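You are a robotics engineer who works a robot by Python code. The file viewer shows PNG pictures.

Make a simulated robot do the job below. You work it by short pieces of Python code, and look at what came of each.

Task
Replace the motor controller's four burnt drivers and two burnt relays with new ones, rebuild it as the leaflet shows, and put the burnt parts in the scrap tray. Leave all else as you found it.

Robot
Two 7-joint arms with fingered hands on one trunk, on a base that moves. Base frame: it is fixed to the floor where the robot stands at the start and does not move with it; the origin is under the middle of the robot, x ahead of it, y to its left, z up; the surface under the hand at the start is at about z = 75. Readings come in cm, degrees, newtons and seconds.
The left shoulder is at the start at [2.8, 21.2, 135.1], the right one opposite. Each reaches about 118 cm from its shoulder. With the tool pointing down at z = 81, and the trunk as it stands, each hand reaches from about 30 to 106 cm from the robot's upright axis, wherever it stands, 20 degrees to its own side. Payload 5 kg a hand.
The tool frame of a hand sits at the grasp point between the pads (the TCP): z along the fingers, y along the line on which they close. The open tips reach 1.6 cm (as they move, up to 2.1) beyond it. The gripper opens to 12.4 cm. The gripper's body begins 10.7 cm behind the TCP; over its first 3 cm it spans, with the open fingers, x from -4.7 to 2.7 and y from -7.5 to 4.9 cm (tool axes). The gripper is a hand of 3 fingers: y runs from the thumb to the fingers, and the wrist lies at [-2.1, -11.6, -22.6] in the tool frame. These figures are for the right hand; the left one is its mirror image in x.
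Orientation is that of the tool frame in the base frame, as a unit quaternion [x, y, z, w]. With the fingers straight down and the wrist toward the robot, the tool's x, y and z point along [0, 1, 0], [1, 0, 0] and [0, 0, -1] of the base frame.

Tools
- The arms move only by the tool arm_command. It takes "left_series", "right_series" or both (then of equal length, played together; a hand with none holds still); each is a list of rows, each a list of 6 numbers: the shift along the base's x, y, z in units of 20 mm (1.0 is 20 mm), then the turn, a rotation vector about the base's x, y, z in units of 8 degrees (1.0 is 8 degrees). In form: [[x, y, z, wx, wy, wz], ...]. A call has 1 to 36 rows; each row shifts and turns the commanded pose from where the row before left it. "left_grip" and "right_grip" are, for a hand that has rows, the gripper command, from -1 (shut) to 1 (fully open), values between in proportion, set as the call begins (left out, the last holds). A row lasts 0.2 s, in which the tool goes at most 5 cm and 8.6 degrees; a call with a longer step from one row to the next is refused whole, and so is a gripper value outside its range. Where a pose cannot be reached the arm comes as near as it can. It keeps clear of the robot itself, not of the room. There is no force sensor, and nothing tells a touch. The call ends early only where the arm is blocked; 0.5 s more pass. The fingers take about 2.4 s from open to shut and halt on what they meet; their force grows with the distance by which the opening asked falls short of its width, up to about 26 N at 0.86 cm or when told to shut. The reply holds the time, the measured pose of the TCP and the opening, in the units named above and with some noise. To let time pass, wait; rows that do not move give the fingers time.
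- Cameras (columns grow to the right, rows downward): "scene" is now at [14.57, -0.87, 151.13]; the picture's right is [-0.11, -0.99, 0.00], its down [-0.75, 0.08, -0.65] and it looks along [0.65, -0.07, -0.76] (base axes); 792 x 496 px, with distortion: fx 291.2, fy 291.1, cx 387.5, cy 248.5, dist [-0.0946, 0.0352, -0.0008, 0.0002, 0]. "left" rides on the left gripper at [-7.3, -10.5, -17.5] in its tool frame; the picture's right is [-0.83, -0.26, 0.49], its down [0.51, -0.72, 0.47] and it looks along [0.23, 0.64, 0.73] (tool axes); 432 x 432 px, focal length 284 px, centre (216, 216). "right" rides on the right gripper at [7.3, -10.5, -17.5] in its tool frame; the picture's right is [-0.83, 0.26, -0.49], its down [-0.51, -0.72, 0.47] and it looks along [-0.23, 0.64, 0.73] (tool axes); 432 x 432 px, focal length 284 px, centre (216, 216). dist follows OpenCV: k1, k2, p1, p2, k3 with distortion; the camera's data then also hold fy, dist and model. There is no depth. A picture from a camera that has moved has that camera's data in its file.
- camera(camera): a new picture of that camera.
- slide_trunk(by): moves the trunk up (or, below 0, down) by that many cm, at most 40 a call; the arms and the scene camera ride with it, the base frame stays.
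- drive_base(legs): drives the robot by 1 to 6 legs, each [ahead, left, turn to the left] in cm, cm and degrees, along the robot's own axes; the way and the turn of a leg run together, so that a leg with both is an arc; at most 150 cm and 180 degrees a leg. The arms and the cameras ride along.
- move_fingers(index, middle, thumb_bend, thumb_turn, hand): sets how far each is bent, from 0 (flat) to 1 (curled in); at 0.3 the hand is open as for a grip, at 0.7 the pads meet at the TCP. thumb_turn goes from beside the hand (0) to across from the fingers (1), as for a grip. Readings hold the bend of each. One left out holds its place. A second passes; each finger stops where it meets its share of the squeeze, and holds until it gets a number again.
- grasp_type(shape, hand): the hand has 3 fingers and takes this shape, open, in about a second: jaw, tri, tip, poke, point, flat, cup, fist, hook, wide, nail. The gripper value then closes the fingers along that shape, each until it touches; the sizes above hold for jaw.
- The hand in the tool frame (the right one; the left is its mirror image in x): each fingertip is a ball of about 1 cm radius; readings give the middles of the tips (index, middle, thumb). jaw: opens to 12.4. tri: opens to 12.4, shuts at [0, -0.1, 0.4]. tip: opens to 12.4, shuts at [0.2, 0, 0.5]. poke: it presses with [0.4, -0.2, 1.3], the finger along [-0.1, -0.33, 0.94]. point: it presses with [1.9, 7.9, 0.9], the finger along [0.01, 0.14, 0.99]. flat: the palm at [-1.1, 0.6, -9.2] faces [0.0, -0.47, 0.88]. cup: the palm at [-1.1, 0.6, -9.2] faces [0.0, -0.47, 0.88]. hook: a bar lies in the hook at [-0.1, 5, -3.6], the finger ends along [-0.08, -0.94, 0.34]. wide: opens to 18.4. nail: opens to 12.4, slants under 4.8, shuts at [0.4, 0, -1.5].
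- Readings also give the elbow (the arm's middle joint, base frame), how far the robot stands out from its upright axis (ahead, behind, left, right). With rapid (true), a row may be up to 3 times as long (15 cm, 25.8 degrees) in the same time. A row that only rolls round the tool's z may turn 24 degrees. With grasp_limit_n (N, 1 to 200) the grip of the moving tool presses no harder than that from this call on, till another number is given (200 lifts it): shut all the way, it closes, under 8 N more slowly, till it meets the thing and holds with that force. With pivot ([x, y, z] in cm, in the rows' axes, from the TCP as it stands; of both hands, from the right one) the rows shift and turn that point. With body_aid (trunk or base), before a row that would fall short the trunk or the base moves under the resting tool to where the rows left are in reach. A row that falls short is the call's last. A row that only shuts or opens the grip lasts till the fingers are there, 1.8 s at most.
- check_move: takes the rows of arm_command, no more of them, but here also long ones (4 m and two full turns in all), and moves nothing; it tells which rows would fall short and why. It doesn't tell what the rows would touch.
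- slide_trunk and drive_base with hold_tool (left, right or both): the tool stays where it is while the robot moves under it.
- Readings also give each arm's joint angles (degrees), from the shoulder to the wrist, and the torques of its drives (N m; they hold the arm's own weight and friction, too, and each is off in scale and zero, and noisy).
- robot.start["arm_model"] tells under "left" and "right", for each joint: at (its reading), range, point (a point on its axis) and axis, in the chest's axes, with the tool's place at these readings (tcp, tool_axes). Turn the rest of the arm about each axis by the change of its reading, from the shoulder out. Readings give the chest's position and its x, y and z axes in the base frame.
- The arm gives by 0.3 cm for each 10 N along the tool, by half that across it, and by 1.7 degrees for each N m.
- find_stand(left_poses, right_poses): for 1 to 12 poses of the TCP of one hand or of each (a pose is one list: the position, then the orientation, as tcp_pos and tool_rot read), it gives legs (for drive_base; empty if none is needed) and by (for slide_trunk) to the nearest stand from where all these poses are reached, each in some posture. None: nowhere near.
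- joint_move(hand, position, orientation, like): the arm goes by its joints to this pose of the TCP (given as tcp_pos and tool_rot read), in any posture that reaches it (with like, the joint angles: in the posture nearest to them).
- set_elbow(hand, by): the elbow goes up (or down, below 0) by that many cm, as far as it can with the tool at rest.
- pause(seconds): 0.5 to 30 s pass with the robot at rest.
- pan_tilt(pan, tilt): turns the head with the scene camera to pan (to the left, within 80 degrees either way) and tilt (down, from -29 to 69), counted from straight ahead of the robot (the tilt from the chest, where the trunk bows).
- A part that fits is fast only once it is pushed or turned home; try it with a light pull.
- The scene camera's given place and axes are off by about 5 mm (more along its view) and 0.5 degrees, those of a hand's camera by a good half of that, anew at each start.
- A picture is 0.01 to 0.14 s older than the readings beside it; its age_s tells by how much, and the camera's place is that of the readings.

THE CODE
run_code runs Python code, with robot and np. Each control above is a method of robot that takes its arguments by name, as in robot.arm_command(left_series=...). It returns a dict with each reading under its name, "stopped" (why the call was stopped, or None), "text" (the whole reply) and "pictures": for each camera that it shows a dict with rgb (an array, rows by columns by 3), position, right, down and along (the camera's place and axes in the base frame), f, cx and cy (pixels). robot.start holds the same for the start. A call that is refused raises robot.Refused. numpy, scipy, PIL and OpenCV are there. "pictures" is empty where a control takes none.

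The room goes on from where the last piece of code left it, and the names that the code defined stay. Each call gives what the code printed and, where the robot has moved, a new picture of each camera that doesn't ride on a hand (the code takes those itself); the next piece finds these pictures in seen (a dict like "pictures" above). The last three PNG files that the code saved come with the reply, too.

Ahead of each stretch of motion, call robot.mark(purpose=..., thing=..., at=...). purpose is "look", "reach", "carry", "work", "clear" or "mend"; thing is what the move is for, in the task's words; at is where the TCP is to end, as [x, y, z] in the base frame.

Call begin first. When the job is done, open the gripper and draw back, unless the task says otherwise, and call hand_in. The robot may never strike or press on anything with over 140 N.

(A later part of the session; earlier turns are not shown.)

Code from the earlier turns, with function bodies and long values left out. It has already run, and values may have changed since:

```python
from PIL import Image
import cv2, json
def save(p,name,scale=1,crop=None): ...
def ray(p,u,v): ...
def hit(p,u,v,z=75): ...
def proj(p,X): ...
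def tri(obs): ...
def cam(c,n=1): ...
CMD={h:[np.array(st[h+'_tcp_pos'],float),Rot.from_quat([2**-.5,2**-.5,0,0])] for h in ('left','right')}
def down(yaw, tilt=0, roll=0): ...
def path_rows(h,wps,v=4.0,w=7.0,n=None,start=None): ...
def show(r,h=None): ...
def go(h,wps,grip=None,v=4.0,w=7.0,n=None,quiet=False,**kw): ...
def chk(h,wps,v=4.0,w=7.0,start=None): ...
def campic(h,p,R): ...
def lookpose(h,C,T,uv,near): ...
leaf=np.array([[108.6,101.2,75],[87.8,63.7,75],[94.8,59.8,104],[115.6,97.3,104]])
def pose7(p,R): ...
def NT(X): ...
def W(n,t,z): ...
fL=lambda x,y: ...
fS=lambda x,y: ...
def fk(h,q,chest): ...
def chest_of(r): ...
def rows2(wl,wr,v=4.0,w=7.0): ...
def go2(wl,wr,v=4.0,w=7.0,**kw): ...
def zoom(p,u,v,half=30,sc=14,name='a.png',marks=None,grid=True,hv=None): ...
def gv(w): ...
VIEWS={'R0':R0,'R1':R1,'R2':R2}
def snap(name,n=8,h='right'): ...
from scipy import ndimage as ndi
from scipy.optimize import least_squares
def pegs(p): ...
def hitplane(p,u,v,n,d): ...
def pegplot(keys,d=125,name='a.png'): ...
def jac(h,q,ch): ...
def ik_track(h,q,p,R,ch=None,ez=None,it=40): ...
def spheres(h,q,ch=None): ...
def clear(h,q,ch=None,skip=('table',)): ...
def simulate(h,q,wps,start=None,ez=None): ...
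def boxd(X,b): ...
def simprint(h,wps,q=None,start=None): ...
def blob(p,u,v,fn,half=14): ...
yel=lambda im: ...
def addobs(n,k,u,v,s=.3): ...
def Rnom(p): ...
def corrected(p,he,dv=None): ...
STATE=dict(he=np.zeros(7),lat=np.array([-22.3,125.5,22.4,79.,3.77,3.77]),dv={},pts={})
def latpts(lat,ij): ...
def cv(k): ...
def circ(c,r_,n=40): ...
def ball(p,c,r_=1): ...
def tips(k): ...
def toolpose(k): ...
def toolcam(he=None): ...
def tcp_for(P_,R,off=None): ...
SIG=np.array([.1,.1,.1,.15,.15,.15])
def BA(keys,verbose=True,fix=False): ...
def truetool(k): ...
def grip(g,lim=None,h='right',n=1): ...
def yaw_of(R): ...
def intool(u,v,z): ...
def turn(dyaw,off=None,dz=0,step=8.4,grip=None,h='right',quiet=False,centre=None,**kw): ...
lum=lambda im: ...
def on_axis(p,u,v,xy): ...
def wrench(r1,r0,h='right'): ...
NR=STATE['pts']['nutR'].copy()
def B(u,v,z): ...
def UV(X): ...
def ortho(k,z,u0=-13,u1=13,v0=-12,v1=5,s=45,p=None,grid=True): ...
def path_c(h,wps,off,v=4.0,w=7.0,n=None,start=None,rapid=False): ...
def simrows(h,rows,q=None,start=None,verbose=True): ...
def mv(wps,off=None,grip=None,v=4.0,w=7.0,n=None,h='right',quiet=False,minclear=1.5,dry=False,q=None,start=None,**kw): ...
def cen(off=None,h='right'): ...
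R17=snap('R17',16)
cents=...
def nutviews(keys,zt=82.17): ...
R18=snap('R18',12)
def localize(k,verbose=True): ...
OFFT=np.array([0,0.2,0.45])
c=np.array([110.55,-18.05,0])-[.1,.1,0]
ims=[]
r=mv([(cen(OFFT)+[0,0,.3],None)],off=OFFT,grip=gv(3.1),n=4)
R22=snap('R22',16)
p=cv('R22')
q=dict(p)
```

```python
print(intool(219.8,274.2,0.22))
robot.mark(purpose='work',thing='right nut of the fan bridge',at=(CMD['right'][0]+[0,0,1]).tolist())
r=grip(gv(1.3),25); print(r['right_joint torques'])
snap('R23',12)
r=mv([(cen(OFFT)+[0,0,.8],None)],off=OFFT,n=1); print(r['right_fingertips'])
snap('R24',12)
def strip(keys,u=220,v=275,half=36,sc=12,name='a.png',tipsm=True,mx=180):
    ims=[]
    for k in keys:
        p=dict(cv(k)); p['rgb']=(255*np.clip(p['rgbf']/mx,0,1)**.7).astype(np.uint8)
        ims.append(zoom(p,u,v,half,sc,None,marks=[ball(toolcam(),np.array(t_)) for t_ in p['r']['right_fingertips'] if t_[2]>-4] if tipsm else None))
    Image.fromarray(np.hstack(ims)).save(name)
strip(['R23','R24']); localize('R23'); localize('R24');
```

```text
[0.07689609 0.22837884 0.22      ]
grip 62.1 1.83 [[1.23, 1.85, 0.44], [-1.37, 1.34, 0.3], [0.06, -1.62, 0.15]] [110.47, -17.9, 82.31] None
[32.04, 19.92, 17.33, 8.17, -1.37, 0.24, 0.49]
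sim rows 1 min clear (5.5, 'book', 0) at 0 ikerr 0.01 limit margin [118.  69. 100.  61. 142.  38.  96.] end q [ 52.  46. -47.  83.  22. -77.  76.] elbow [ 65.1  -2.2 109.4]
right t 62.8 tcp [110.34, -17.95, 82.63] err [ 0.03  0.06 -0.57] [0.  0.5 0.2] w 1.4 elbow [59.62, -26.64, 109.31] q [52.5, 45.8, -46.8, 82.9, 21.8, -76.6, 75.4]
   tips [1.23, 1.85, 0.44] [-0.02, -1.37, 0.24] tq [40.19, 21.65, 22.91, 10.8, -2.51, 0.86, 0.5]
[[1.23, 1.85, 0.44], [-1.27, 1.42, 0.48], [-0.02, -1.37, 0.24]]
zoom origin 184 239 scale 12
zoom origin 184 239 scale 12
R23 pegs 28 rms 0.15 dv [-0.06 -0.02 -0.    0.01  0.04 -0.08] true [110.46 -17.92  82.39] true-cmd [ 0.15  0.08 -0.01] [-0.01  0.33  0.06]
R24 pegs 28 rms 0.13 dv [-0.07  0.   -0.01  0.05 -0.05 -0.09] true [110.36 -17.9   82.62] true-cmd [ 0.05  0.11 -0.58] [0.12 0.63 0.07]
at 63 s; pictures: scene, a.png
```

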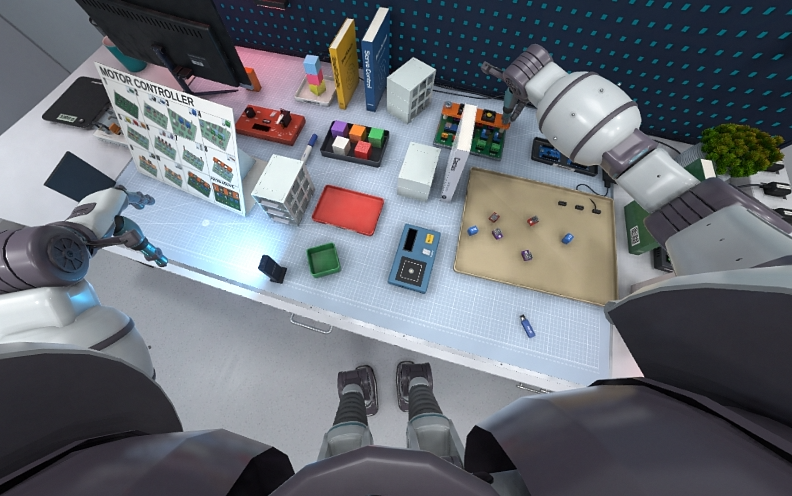

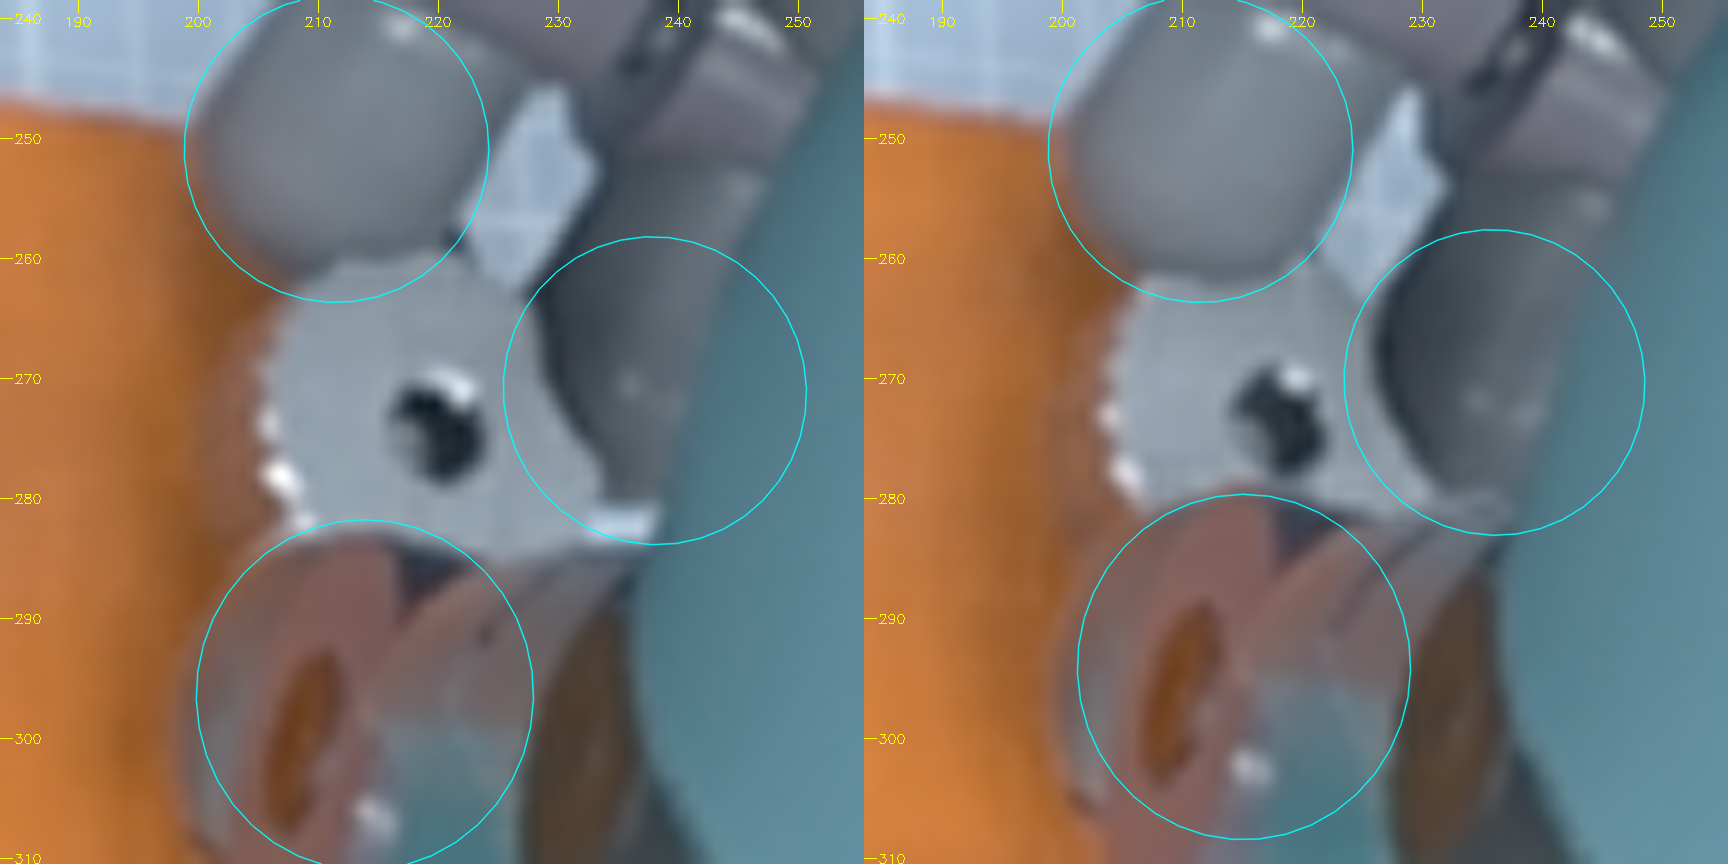

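```python
r=mv([(cen(OFFT)+[0,0,-.85],None)],off=OFFT,n=1); print(r['right_fingertips'])
r=turn(22.5,OFFT); snap('R25',16); print(r['right_fingertips'])
r=turn(7.5,OFFT); snap('R26',16); print(r['right_fingertips'])
r=turn(7.5,OFFT); snap('R27',16); print(r['right_fingertips'])
strip(['R25','R26','R27'],218,273,24,13,tipsm=False)
```

```text
sim rows 1 min clear (5.0, 'book', 0) at 0 ikerr 0.0 limit margin [118.  69. 100.  61. 143.  39.  96.] end q [ 52.  46. -47.  83.  21. -76.  76.] elbow [ 65.   -2.  109.1]
right t 63.5 tcp [110.5, -18.0, 82.44] err [0.19 0.01 0.09] [0.1 0.3 0.2] w 1.36 elbow [59.44, -26.44, 108.98] q [52.3, 45.5, -46.8, 82.3, 21.4, -76.1, 75.4]
   tips [1.26, 1.89, 0.49] [0.03, -1.68, 0.32] tq [29.78, 18.09, 16.0, 8.6, -0.81, 0.11, 0.46]
[[1.26, 1.89, 0.49], [-1.28, 1.21, 0.28], [0.03, -1.68, 0.32]]
right t 64.6 tcp [110.43, -18.13, 82.4] err [ 0.16 -0.06  0.05] [-0.2  0.  -0.2] w 1.4 elbow [57.47, -29.27, 111.26] q [52.1, 50.7, -49.0, 83.7, 30.4, -60.6, 56.2]
   tips [1.26, 1.89, 0.49] [0.03, -1.74, 0.35] tq [26.27, 17.35, 15.93, 6.8, 0.36, 0.61, 0.43]
[[1.26, 1.89, 0.49], [-1.32, 1.61, 0.46], [0.03, -1.74, 0.35]]
right t 65.4 tcp [110.34, -18.17, 82.38] err [ 0.08 -0.08  0.03] [-0.1  0.1 -0. ] w 1.16 elbow [57.14, -30.18, 111.91] q [52.3, 52.1, -49.7, 83.1, 35.3, -55.6, 47.7]
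   tips [1.3, 1.69, 0.42] [-0.04, -1.62, 0.42] tq [27.1, 18.32, 15.41, 7.62, -0.01, 0.83, 0.39]
[[1.3, 1.69, 0.42], [-1.34, 1.29, 0.35], [-0.04, -1.62, 0.42]]
right t 66.1 tcp [110.39, -18.18, 82.41] err [ 0.14 -0.06  0.06] [-0.4  0.1 -0.1] w 1.02 elbow [56.66, -30.67, 112.68] q [52.9, 53.1, -50.5, 82.2, 40.6, -51.3, 38.5]
   tips [1.18, 1.77, 0.43] [-0.04, -1.74, 0.38] tq [26.05, 17.62, 15.98, 6.98, 0.78, 0.93, 0.51]
[[1.18, 1.77, 0.43], [-1.28, 1.14, 0.51], [-0.04, -1.74, 0.38]]
zoom origin 194 249 scale 13
zoom origin 194 249 scale 13
zoom origin 194 249 scale 13
at 66 s; pictures: scene, a.png
```

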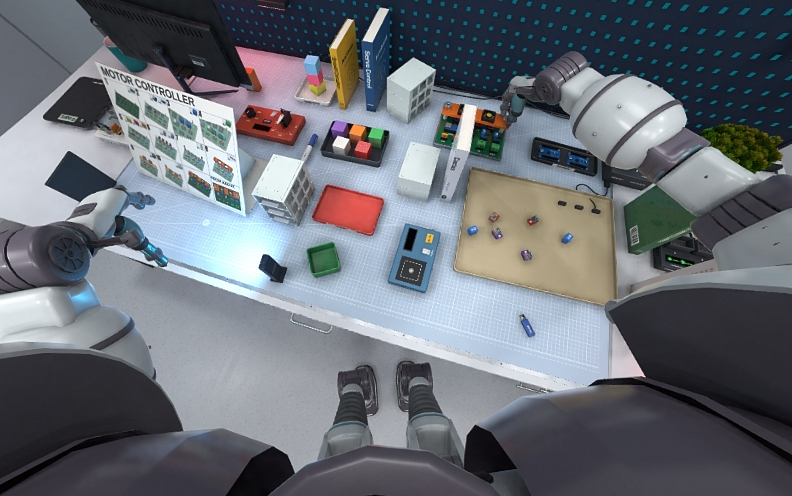

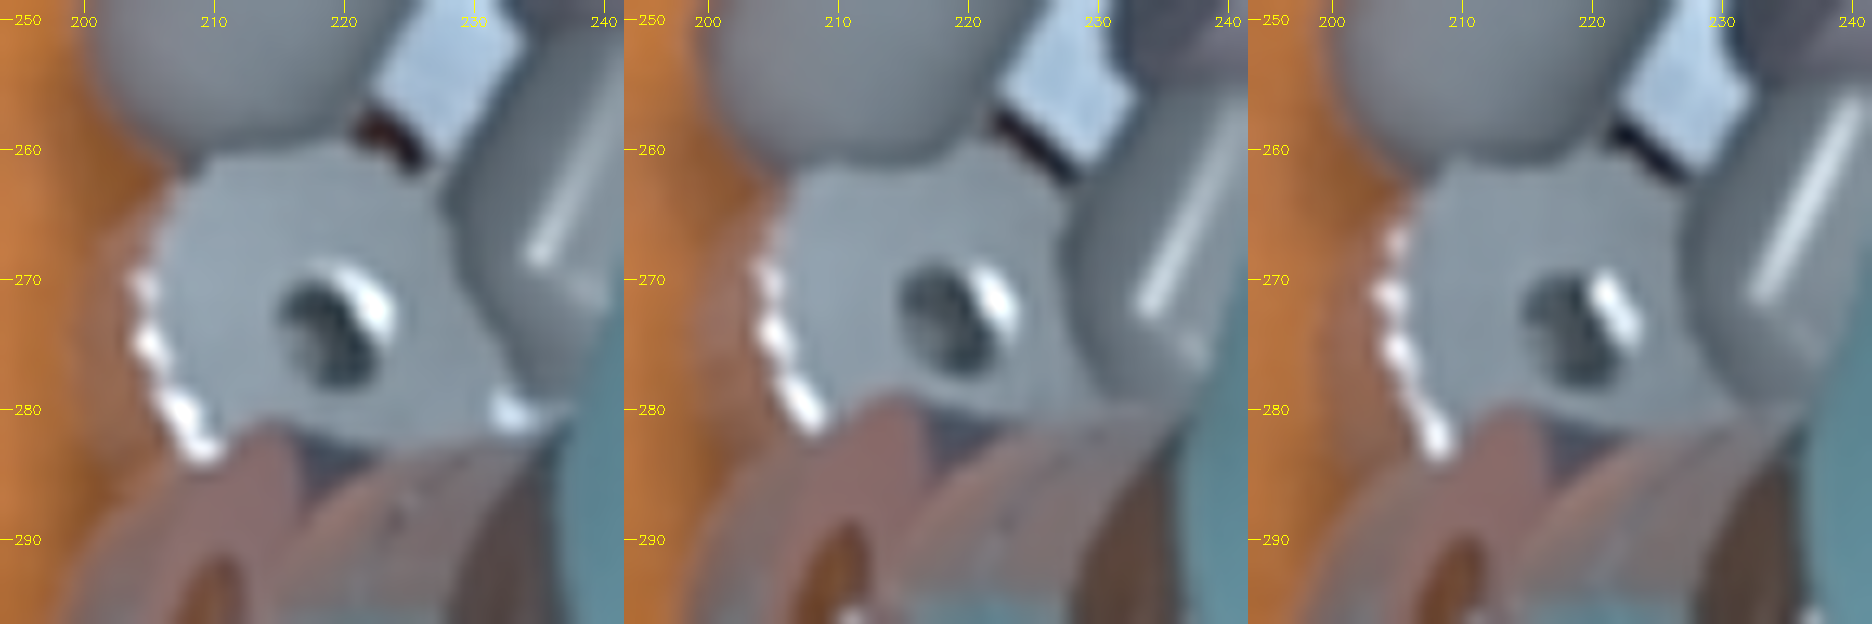

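```python
r=turn(75,OFFT,dz=.1); print(r['right_fingertips'])
snap('R28',12)
r=mv([(cen(OFFT)+[0,0,.45],None)],off=OFFT,n=1); print(r['right_fingertips'])
snap('R29',12)
strip(['R28','R29'],212,273,40,11,tipsm=False); localize('R28'); localize('R29');
```

```text
right t 68.5 tcp [110.55, -18.18, 82.37] err [ 0.18  0.15 -0.08] [ 0.2 -0.2  0.3] w 0.89 elbow [64.37, -25.7, 114.02] q [63.8, 44.6, -50.0, 51.1, 99.8, -68.9, -78.0]
   tips [1.21, 1.64, 0.49] [-0.04, -1.74, 0.38] tq [31.91, 18.69, 12.9, 6.52, 1.54, -1.95, 0.6]
[[1.21, 1.64, 0.49], [-1.18, 1.18, 0.51], [-0.04, -1.74, 0.38]]
sim rows 1 min clear (8.8, 'wall', 2) at 0 ikerr 0.0 limit margin [106.  68.  97.  50.  64.  46.  95.] end q [ 64.  45. -50.  52. 100. -69. -77.] elbow [ 69.5   0.3 114.2]
right t 69.1 tcp [110.54, -18.22, 82.69] err [ 0.17  0.11 -0.21] [ 0.1 -0.   0.3] w 0.88 elbow [64.76, -25.67, 114.05] q [63.9, 44.8, -50.0, 51.5, 99.6, -69.1, -77.5]
   tips [1.21, 1.64, 0.49] [-0.04, -1.74, 0.38] tq [34.72, 19.23, 14.1, 6.7, 1.67, -1.58, 0.53]
[[1.21, 1.64, 0.49], [-1.18, 1.25, 0.64], [-0.04, -1.74, 0.38]]
zoom origin 172 233 scale 11
zoom origin 172 233 scale 11
R28 pegs 19 rms 0.49 dv [-0.17  0.03 -0.01  0.06  0.   -0.14] true [110.57 -18.19  82.45] true-cmd [ 0.2   0.15 -0.  ] [ 0.18 -0.24  0.22]
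R29 pegs 19 rms 0.46 dv [-0.1   0.08 -0.08  0.    0.1  -0.04] true [110.46 -18.19  82.74] true-cmd [ 0.09  0.14 -0.16] [-0.03  0.09  0.24]
at 69 s; pictures: scene, a.png
```

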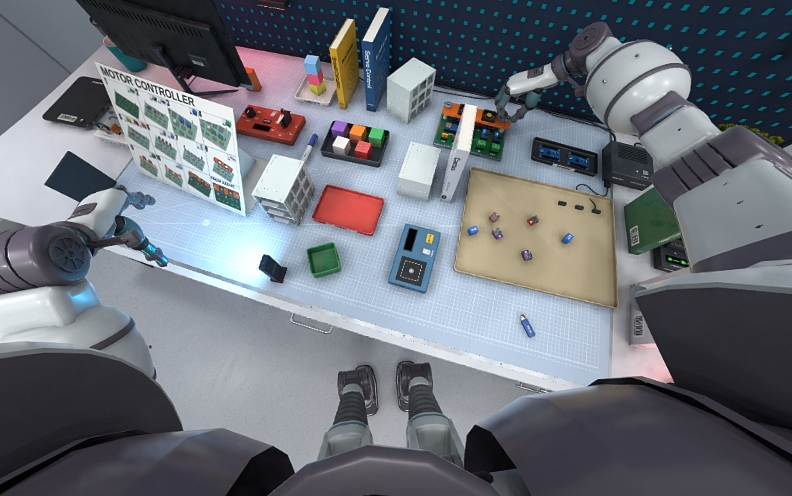

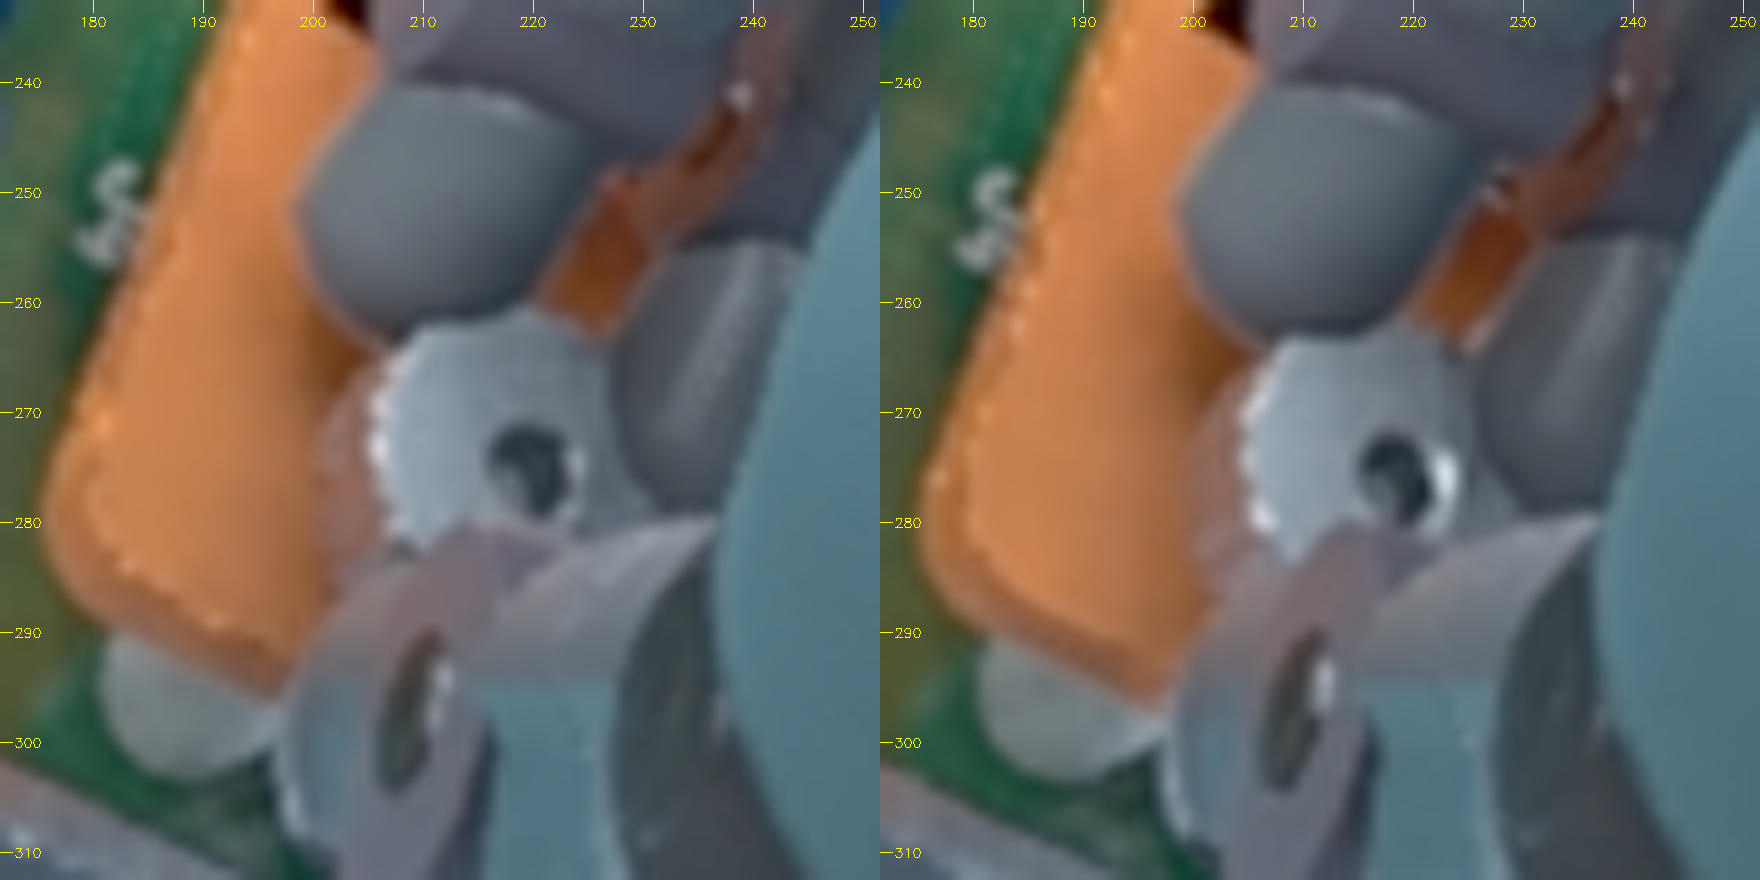

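```python
r=mv([(cen(OFFT)+[0,0,.4],None)],off=OFFT,grip=gv(3.2),n=4)
R30=snap('R30',16); p=localize('R30')
strip(['R30'],212,273,40,20,tipsm=False)
fl=blob(R30,243,158,yel,12); print(fl,hit(p,*fl,81.72)); save(R30,'b.png',2.5)
```

```text
sim rows 4 min clear (8.8, 'wall', 2) at 0 ikerr 0.0 limit margin [106.  68.  97.  50.  64.  46.  95.] end q [ 64.  45. -50.  52. 100. -69. -77.] elbow [ 69.5   0.2 114.3]
right t 71.1 tcp [110.54, -18.31, 83.19] err [ 0.17  0.02 -0.11] [-0.1  0.   0.1] w 3.08 elbow [64.48, -26.11, 113.95] q [64.0, 45.2, -49.9, 52.2, 99.4, -69.2, -76.8]
   tips [1.2, 2.58, 0.49] [0.0, -2.69, 0.39] tq [34.24, 18.99, 14.45, 6.23, 1.52, -0.45, 0.29]
R30 pegs 20 rms 0.46 dv [-0.09 -0.01 -0.05 -0.05 -0.05 -0.17] true [110.4  -18.28  83.28] true-cmd [ 0.03  0.05 -0.02] [-0.1   0.08  0.03]
zoom origin 172 233 scale 20
(np.float64(241.57755119675105), np.float64(167.92836775252744)) [115.38123145  -5.16335743  81.72      ]
at 71 s; pictures: scene, a.png, b.png
```

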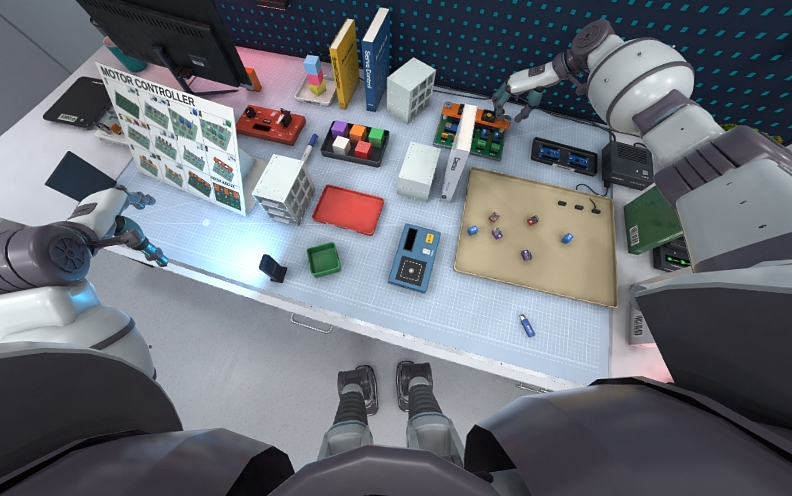

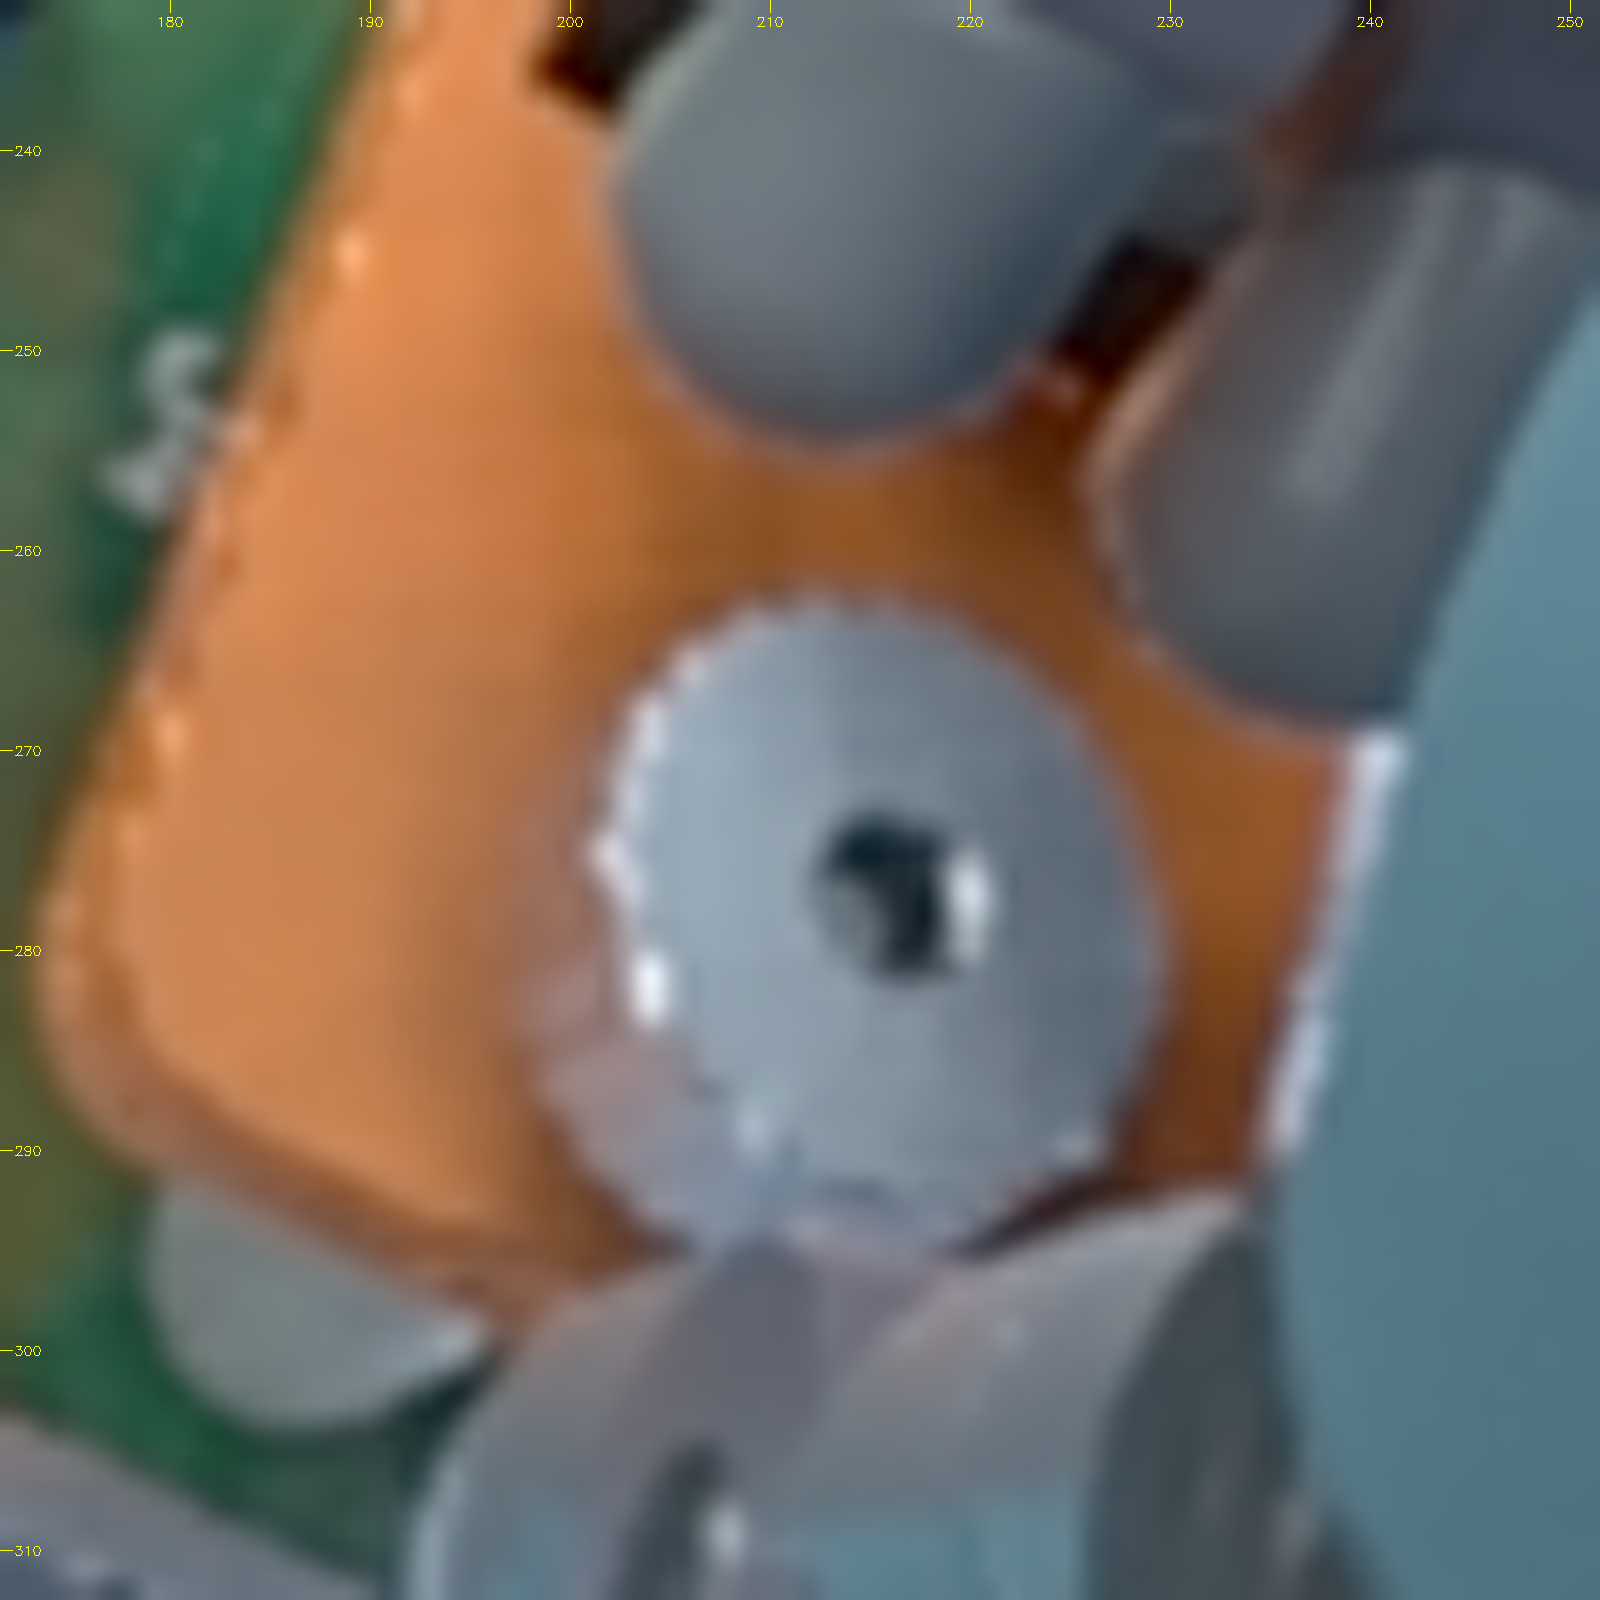

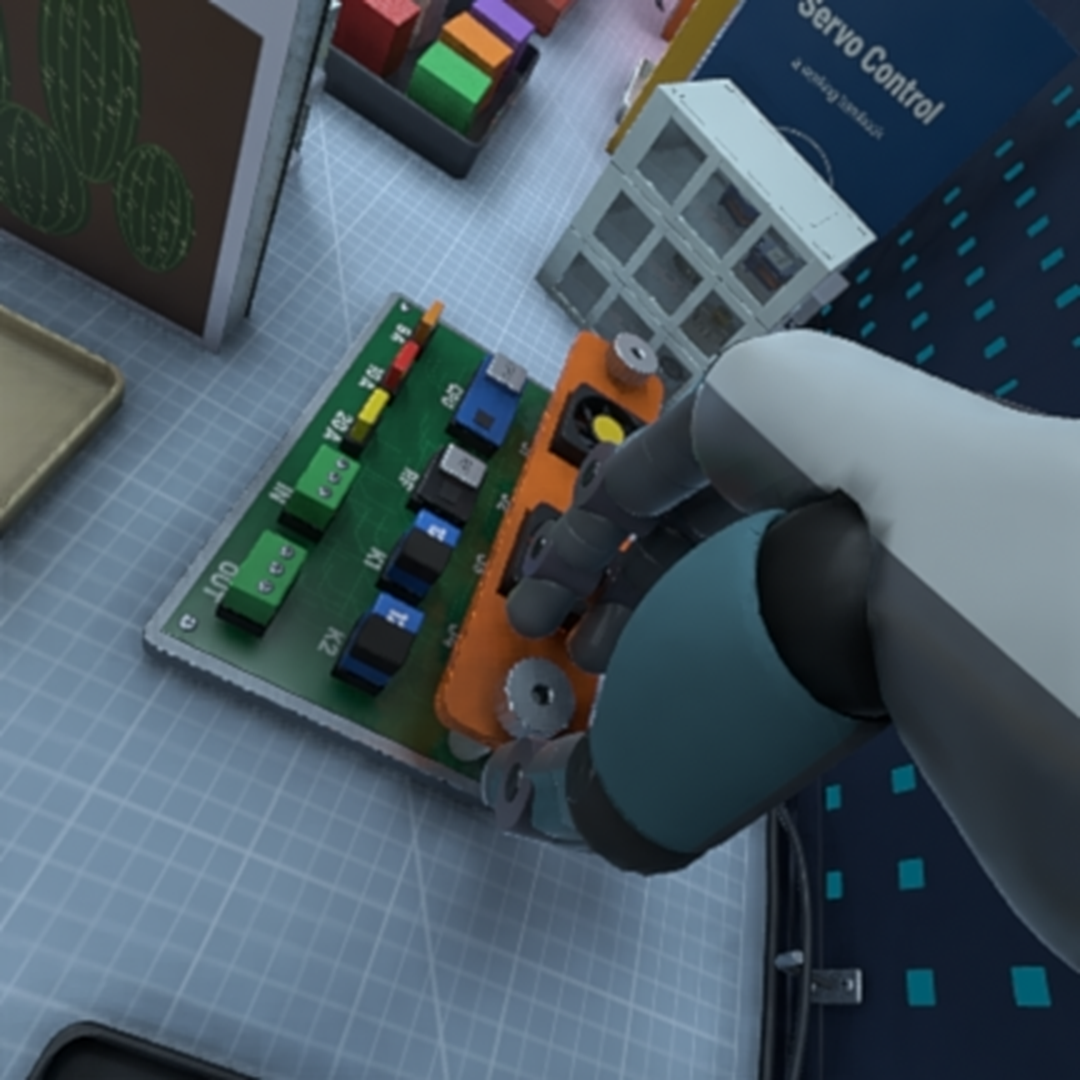

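```python
cents.update(R18=(206.3,284.8),R22=(219.8,274.2),R30=(215.6,277.5),R19=(220.2,274.5),R23=(220,274.3),R28=(219.7,275.6))
for ks in (['R17','R30'],['R18','R30'],['R22','R30'],['R19','R30'],['R5','R9'],['R10','R9'],['R7','R9'],['R3','R4']):
    print(ks,*[np.round(a,2) for a in tri([(cv(k),*cents[k]) for k in ks])])
tiles=[]
for k in ['R3','R4','R5','R7','R9','R17','R18','R19','R22','R23','R28','R30']:
    p=cv(k); C=hit(p,*cents[k],82.15); d=(C-p['position']); tanth=np.linalg.norm(d[:2])/-d[2]; e1_=-d*[1,1,0]/np.linalg.norm(d[:2]); e2_=np.array([-e1_[1],e1_[0],0])
    s=150;g=np.arange(-1.6,1.6,1/s);U,V=np.meshgrid(g,-g); X=C-V[...,None]*e1_+U[...,None]*e2_
    uv=proj(p,X.reshape(-1,3)).reshape(U.shape+(2,)).astype(np.float32)
    im=cv2.remap(p['rgbf'],uv[...,0],uv[...,1],cv2.INTER_LANCZOS4); im=(255*np.clip(im/200,0,1)**.6).astype(np.uint8).copy()
    cv2.circle(im,(240,240),int(1.2*s),(255,255,0),1); cv2.line(im,(150,240),(170,240),(255,0,255),1);cv2.line(im,(310,240),(330,240),(255,0,255),1)
    cv2.putText(im,f'{k} {tanth:.2f}',(5,20),0,.7,(255,255,0),2); tiles.append(im)
Image.fromarray(np.vstack([np.hstack(tiles[i:i+4]) for i in range(0,12,4)])).save('a.png')
```

```text
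['R17', 'R30'] [110.52 -18.01  82.2 ] [0.01 0.01]
['R18', 'R30'] [110.58 -18.    82.15] [0.02 0.02]
['R22', 'R30'] [110.63 -17.99  82.12] [0.04 0.04]
['R19', 'R30'] [110.59 -17.98  82.11] [0. 0.]
['R5', 'R9'] [111.12 -17.64  82.14] [0.01 0.01]
['R10', 'R9'] [111.16 -17.63  82.09] [0. 0.]
['R7', 'R9'] [111.13 -17.67  82.18] [0.02 0.02]
['R3', 'R4'] [111.11 -17.6   82.19] [0.02 0.02]
at 71 s; pictures: a.png
```

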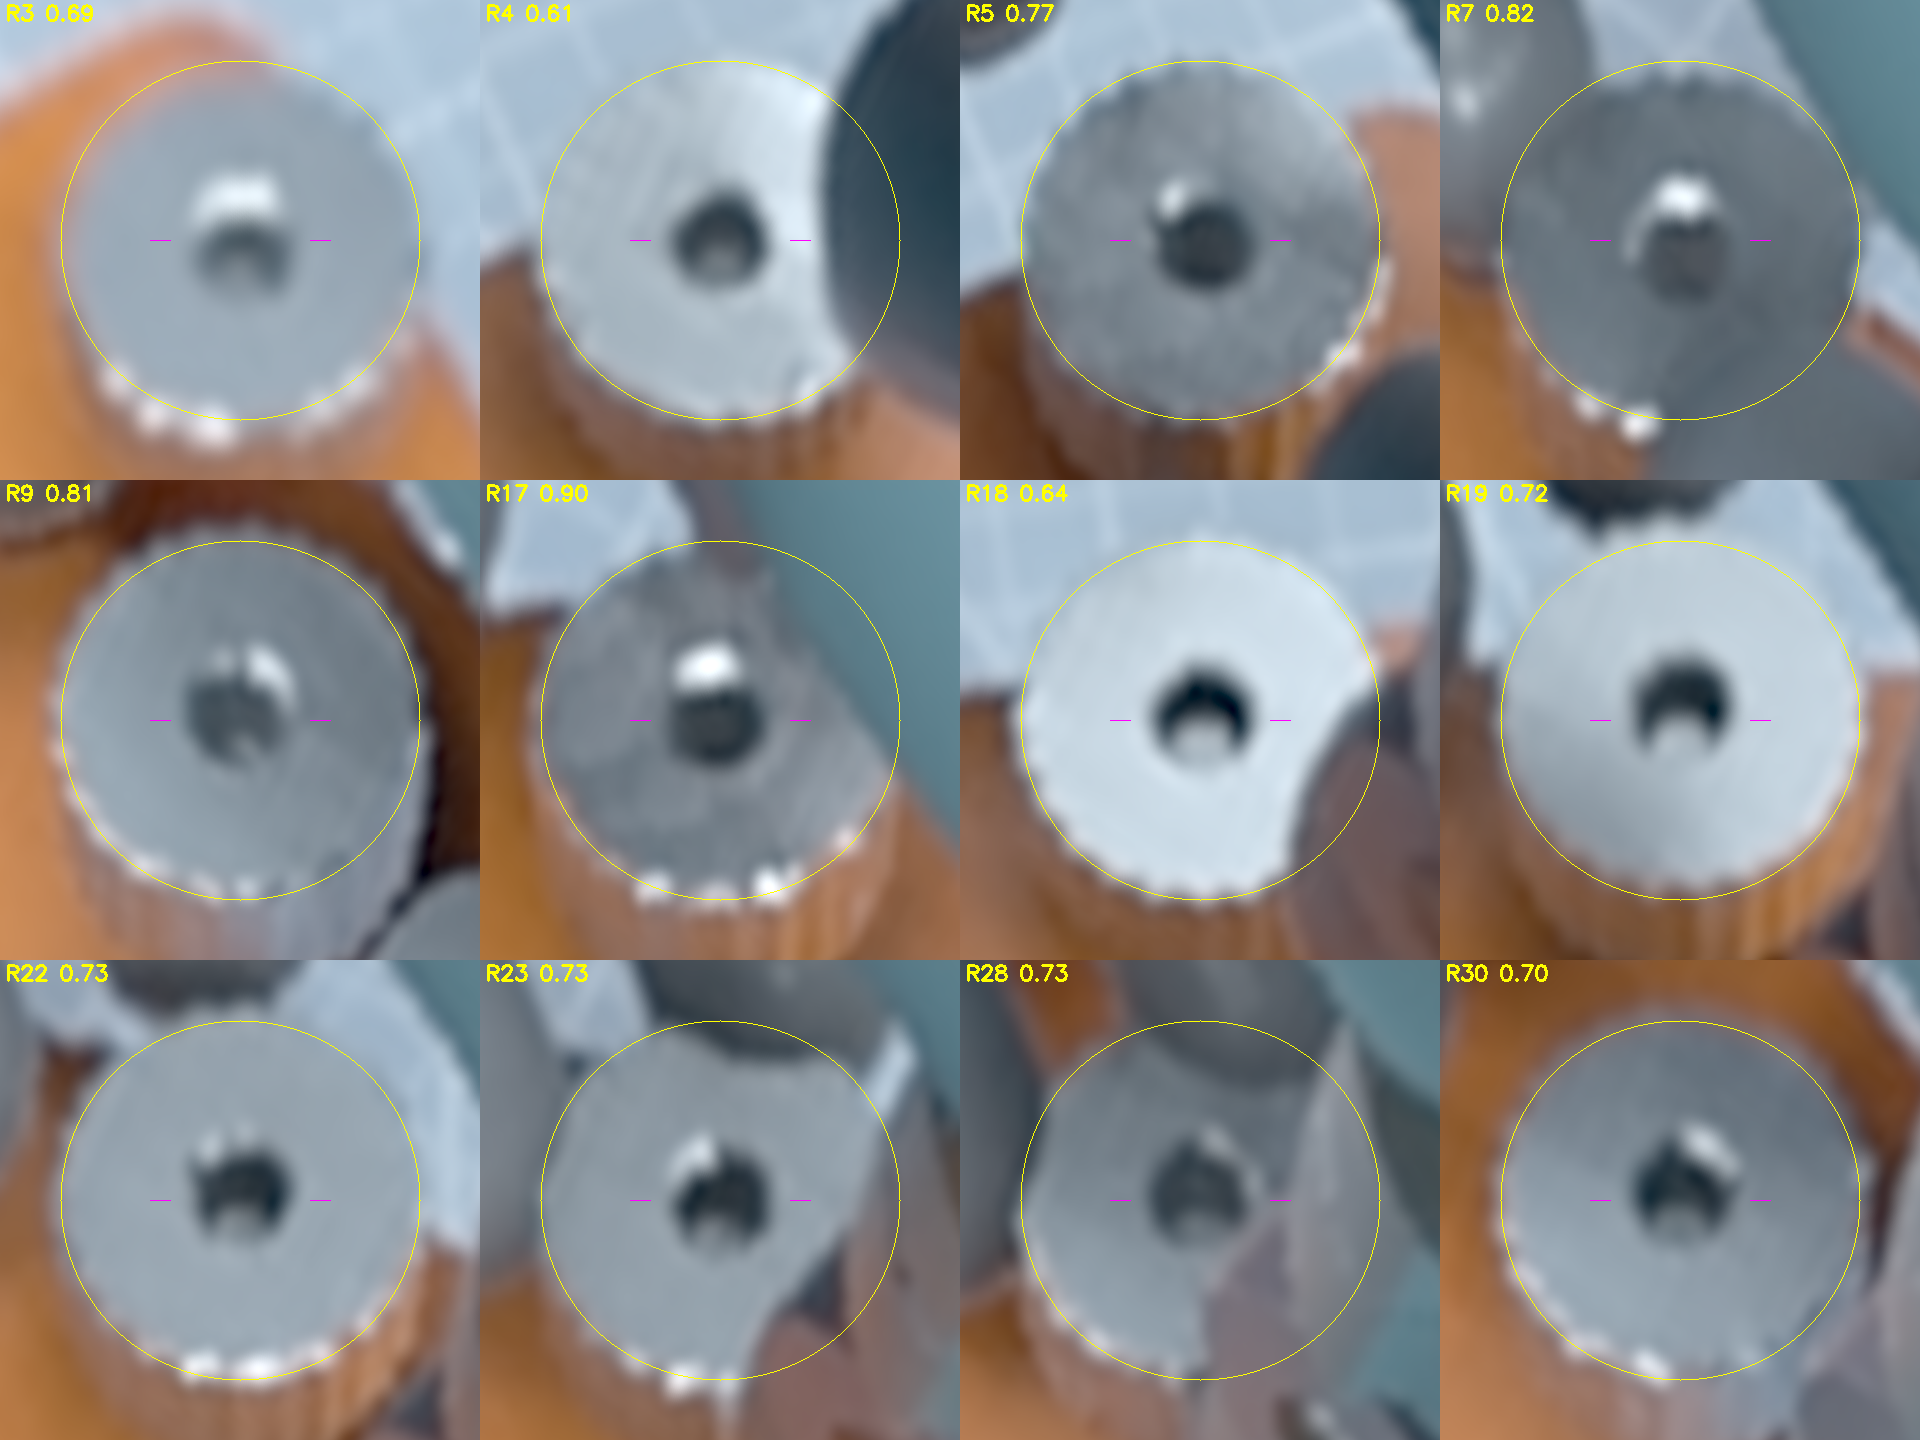

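```python
L4=cam('left',24); save(L4,'a.png',3)
print(proj(L4,leaf[0]+(leaf[1]-leaf[0])*.38+(leaf[3]-leaf[0])*.2))
```

```text
[210.1721192  185.90082208]
at 71 s; pictures: a.png
```

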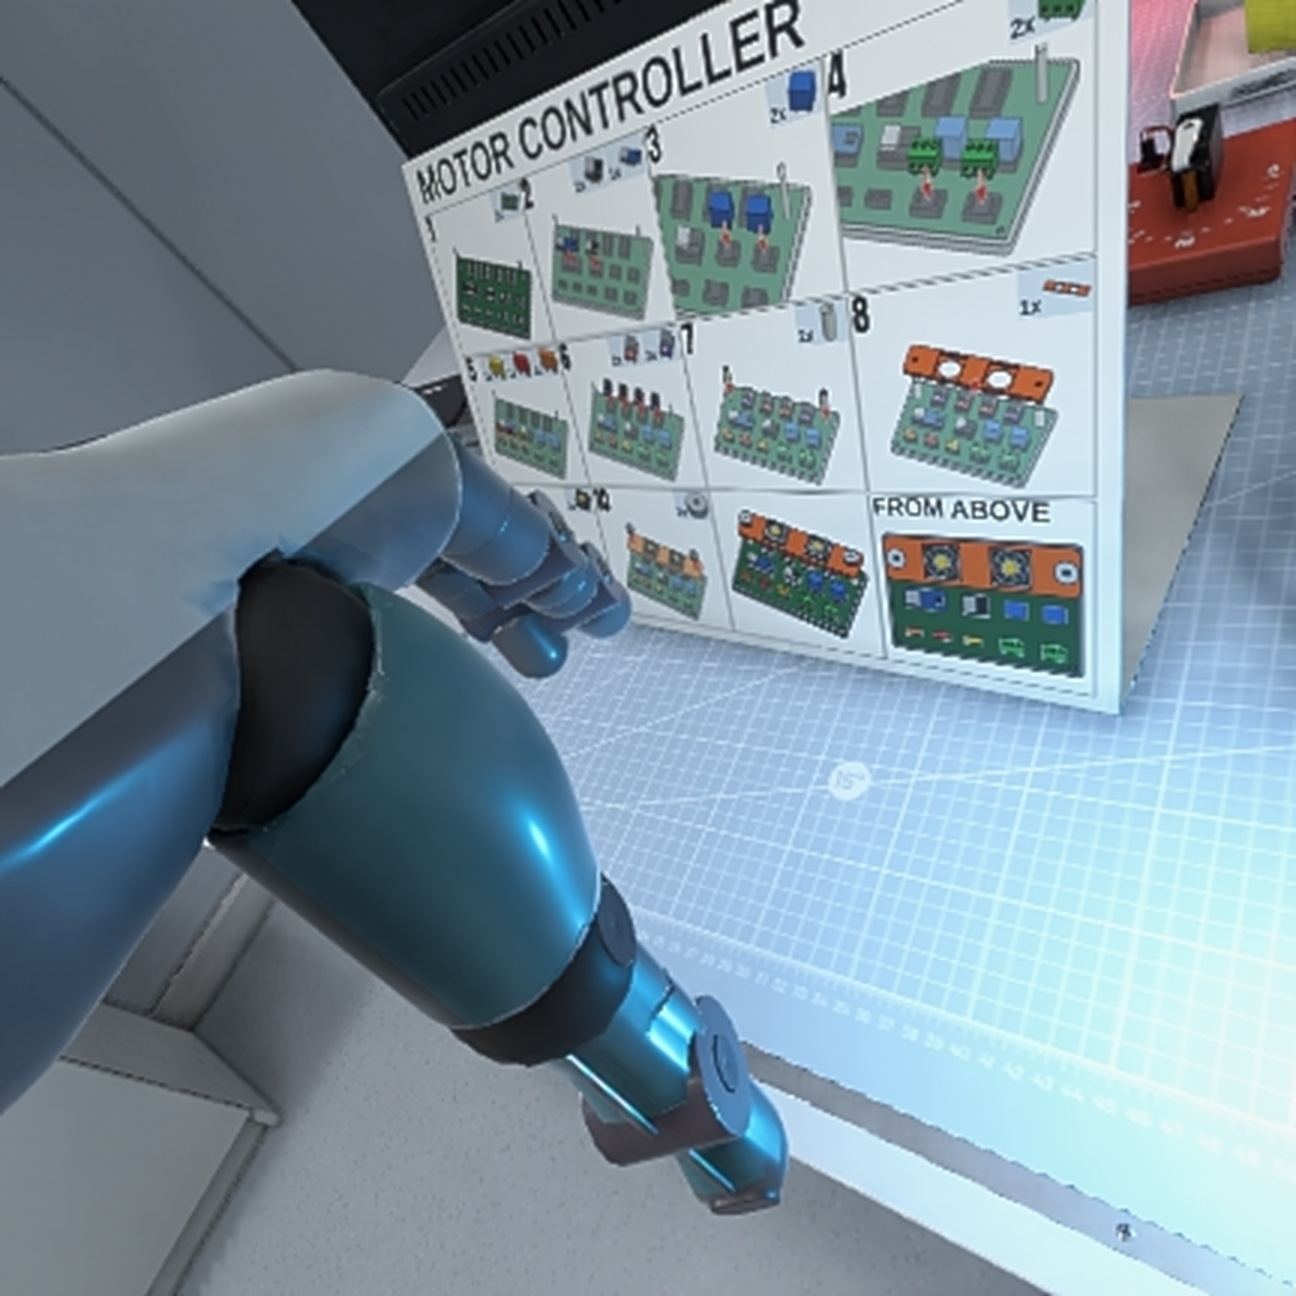

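```python
cents.update(R25=(219,273.7),R26=(219,272.8),R27=(218.7,273.3),R20=(217.8,274.6),R21=(215.3,269.5),R24=(218,273.7),R29=(218.3,276.3))
rowsim=[]
for k in ['R4','R5','R6','R7','R9','R10','R11','R13','R17','R19','R20','R22','R23','R24','R25','R26','R27','R28','R29','R30']:
    p=cv(k); C=hit(p,*cents[k],82.15); a=np.radians(np.arange(20,300,.16)); zz=np.linspace(.1,-1.1,64)
    A,Z=np.meshgrid(a,zz); X=C+1.2*np.stack([np.cos(A),np.sin(A),0*A],-1)+Z[...,None]*[0,0,1]
    uv=proj(p,X.reshape(-1,3)).reshape(A.shape+(2,)).astype(np.float32)
    g=np.log(p['rgbf'].mean(-1)+5).astype(np.float32); im=cv2.remap(g,uv[...,0],uv[...,1],cv2.INTER_LANCZOS4)
    im=im-ndi.gaussian_filter1d(im,40,axis=1); d=p['position']-C; vis=(np.cos(A-np.arctan2(d[1],d[0]))>.25)
    im=(np.clip(128+im*900,0,255)*vis).astype(np.uint8); im=np.dstack([im]*3).copy(); cv2.putText(im,k+' %d'%round(yaw_of(p['cmd'][1])),(2,20),0,.6,(255,255,0),2)
    for x in range(30,300,30): cv2.line(im,(int((x-20)/.16),0),(int((x-20)/.16),10),(255,0,255),2)
    rowsim.append(im); rowsim.append(im[:4]*0)
Image.fromarray(np.vstack(rowsim)).save('a.png')
```

```text
at 71 s; pictures: a.png
```

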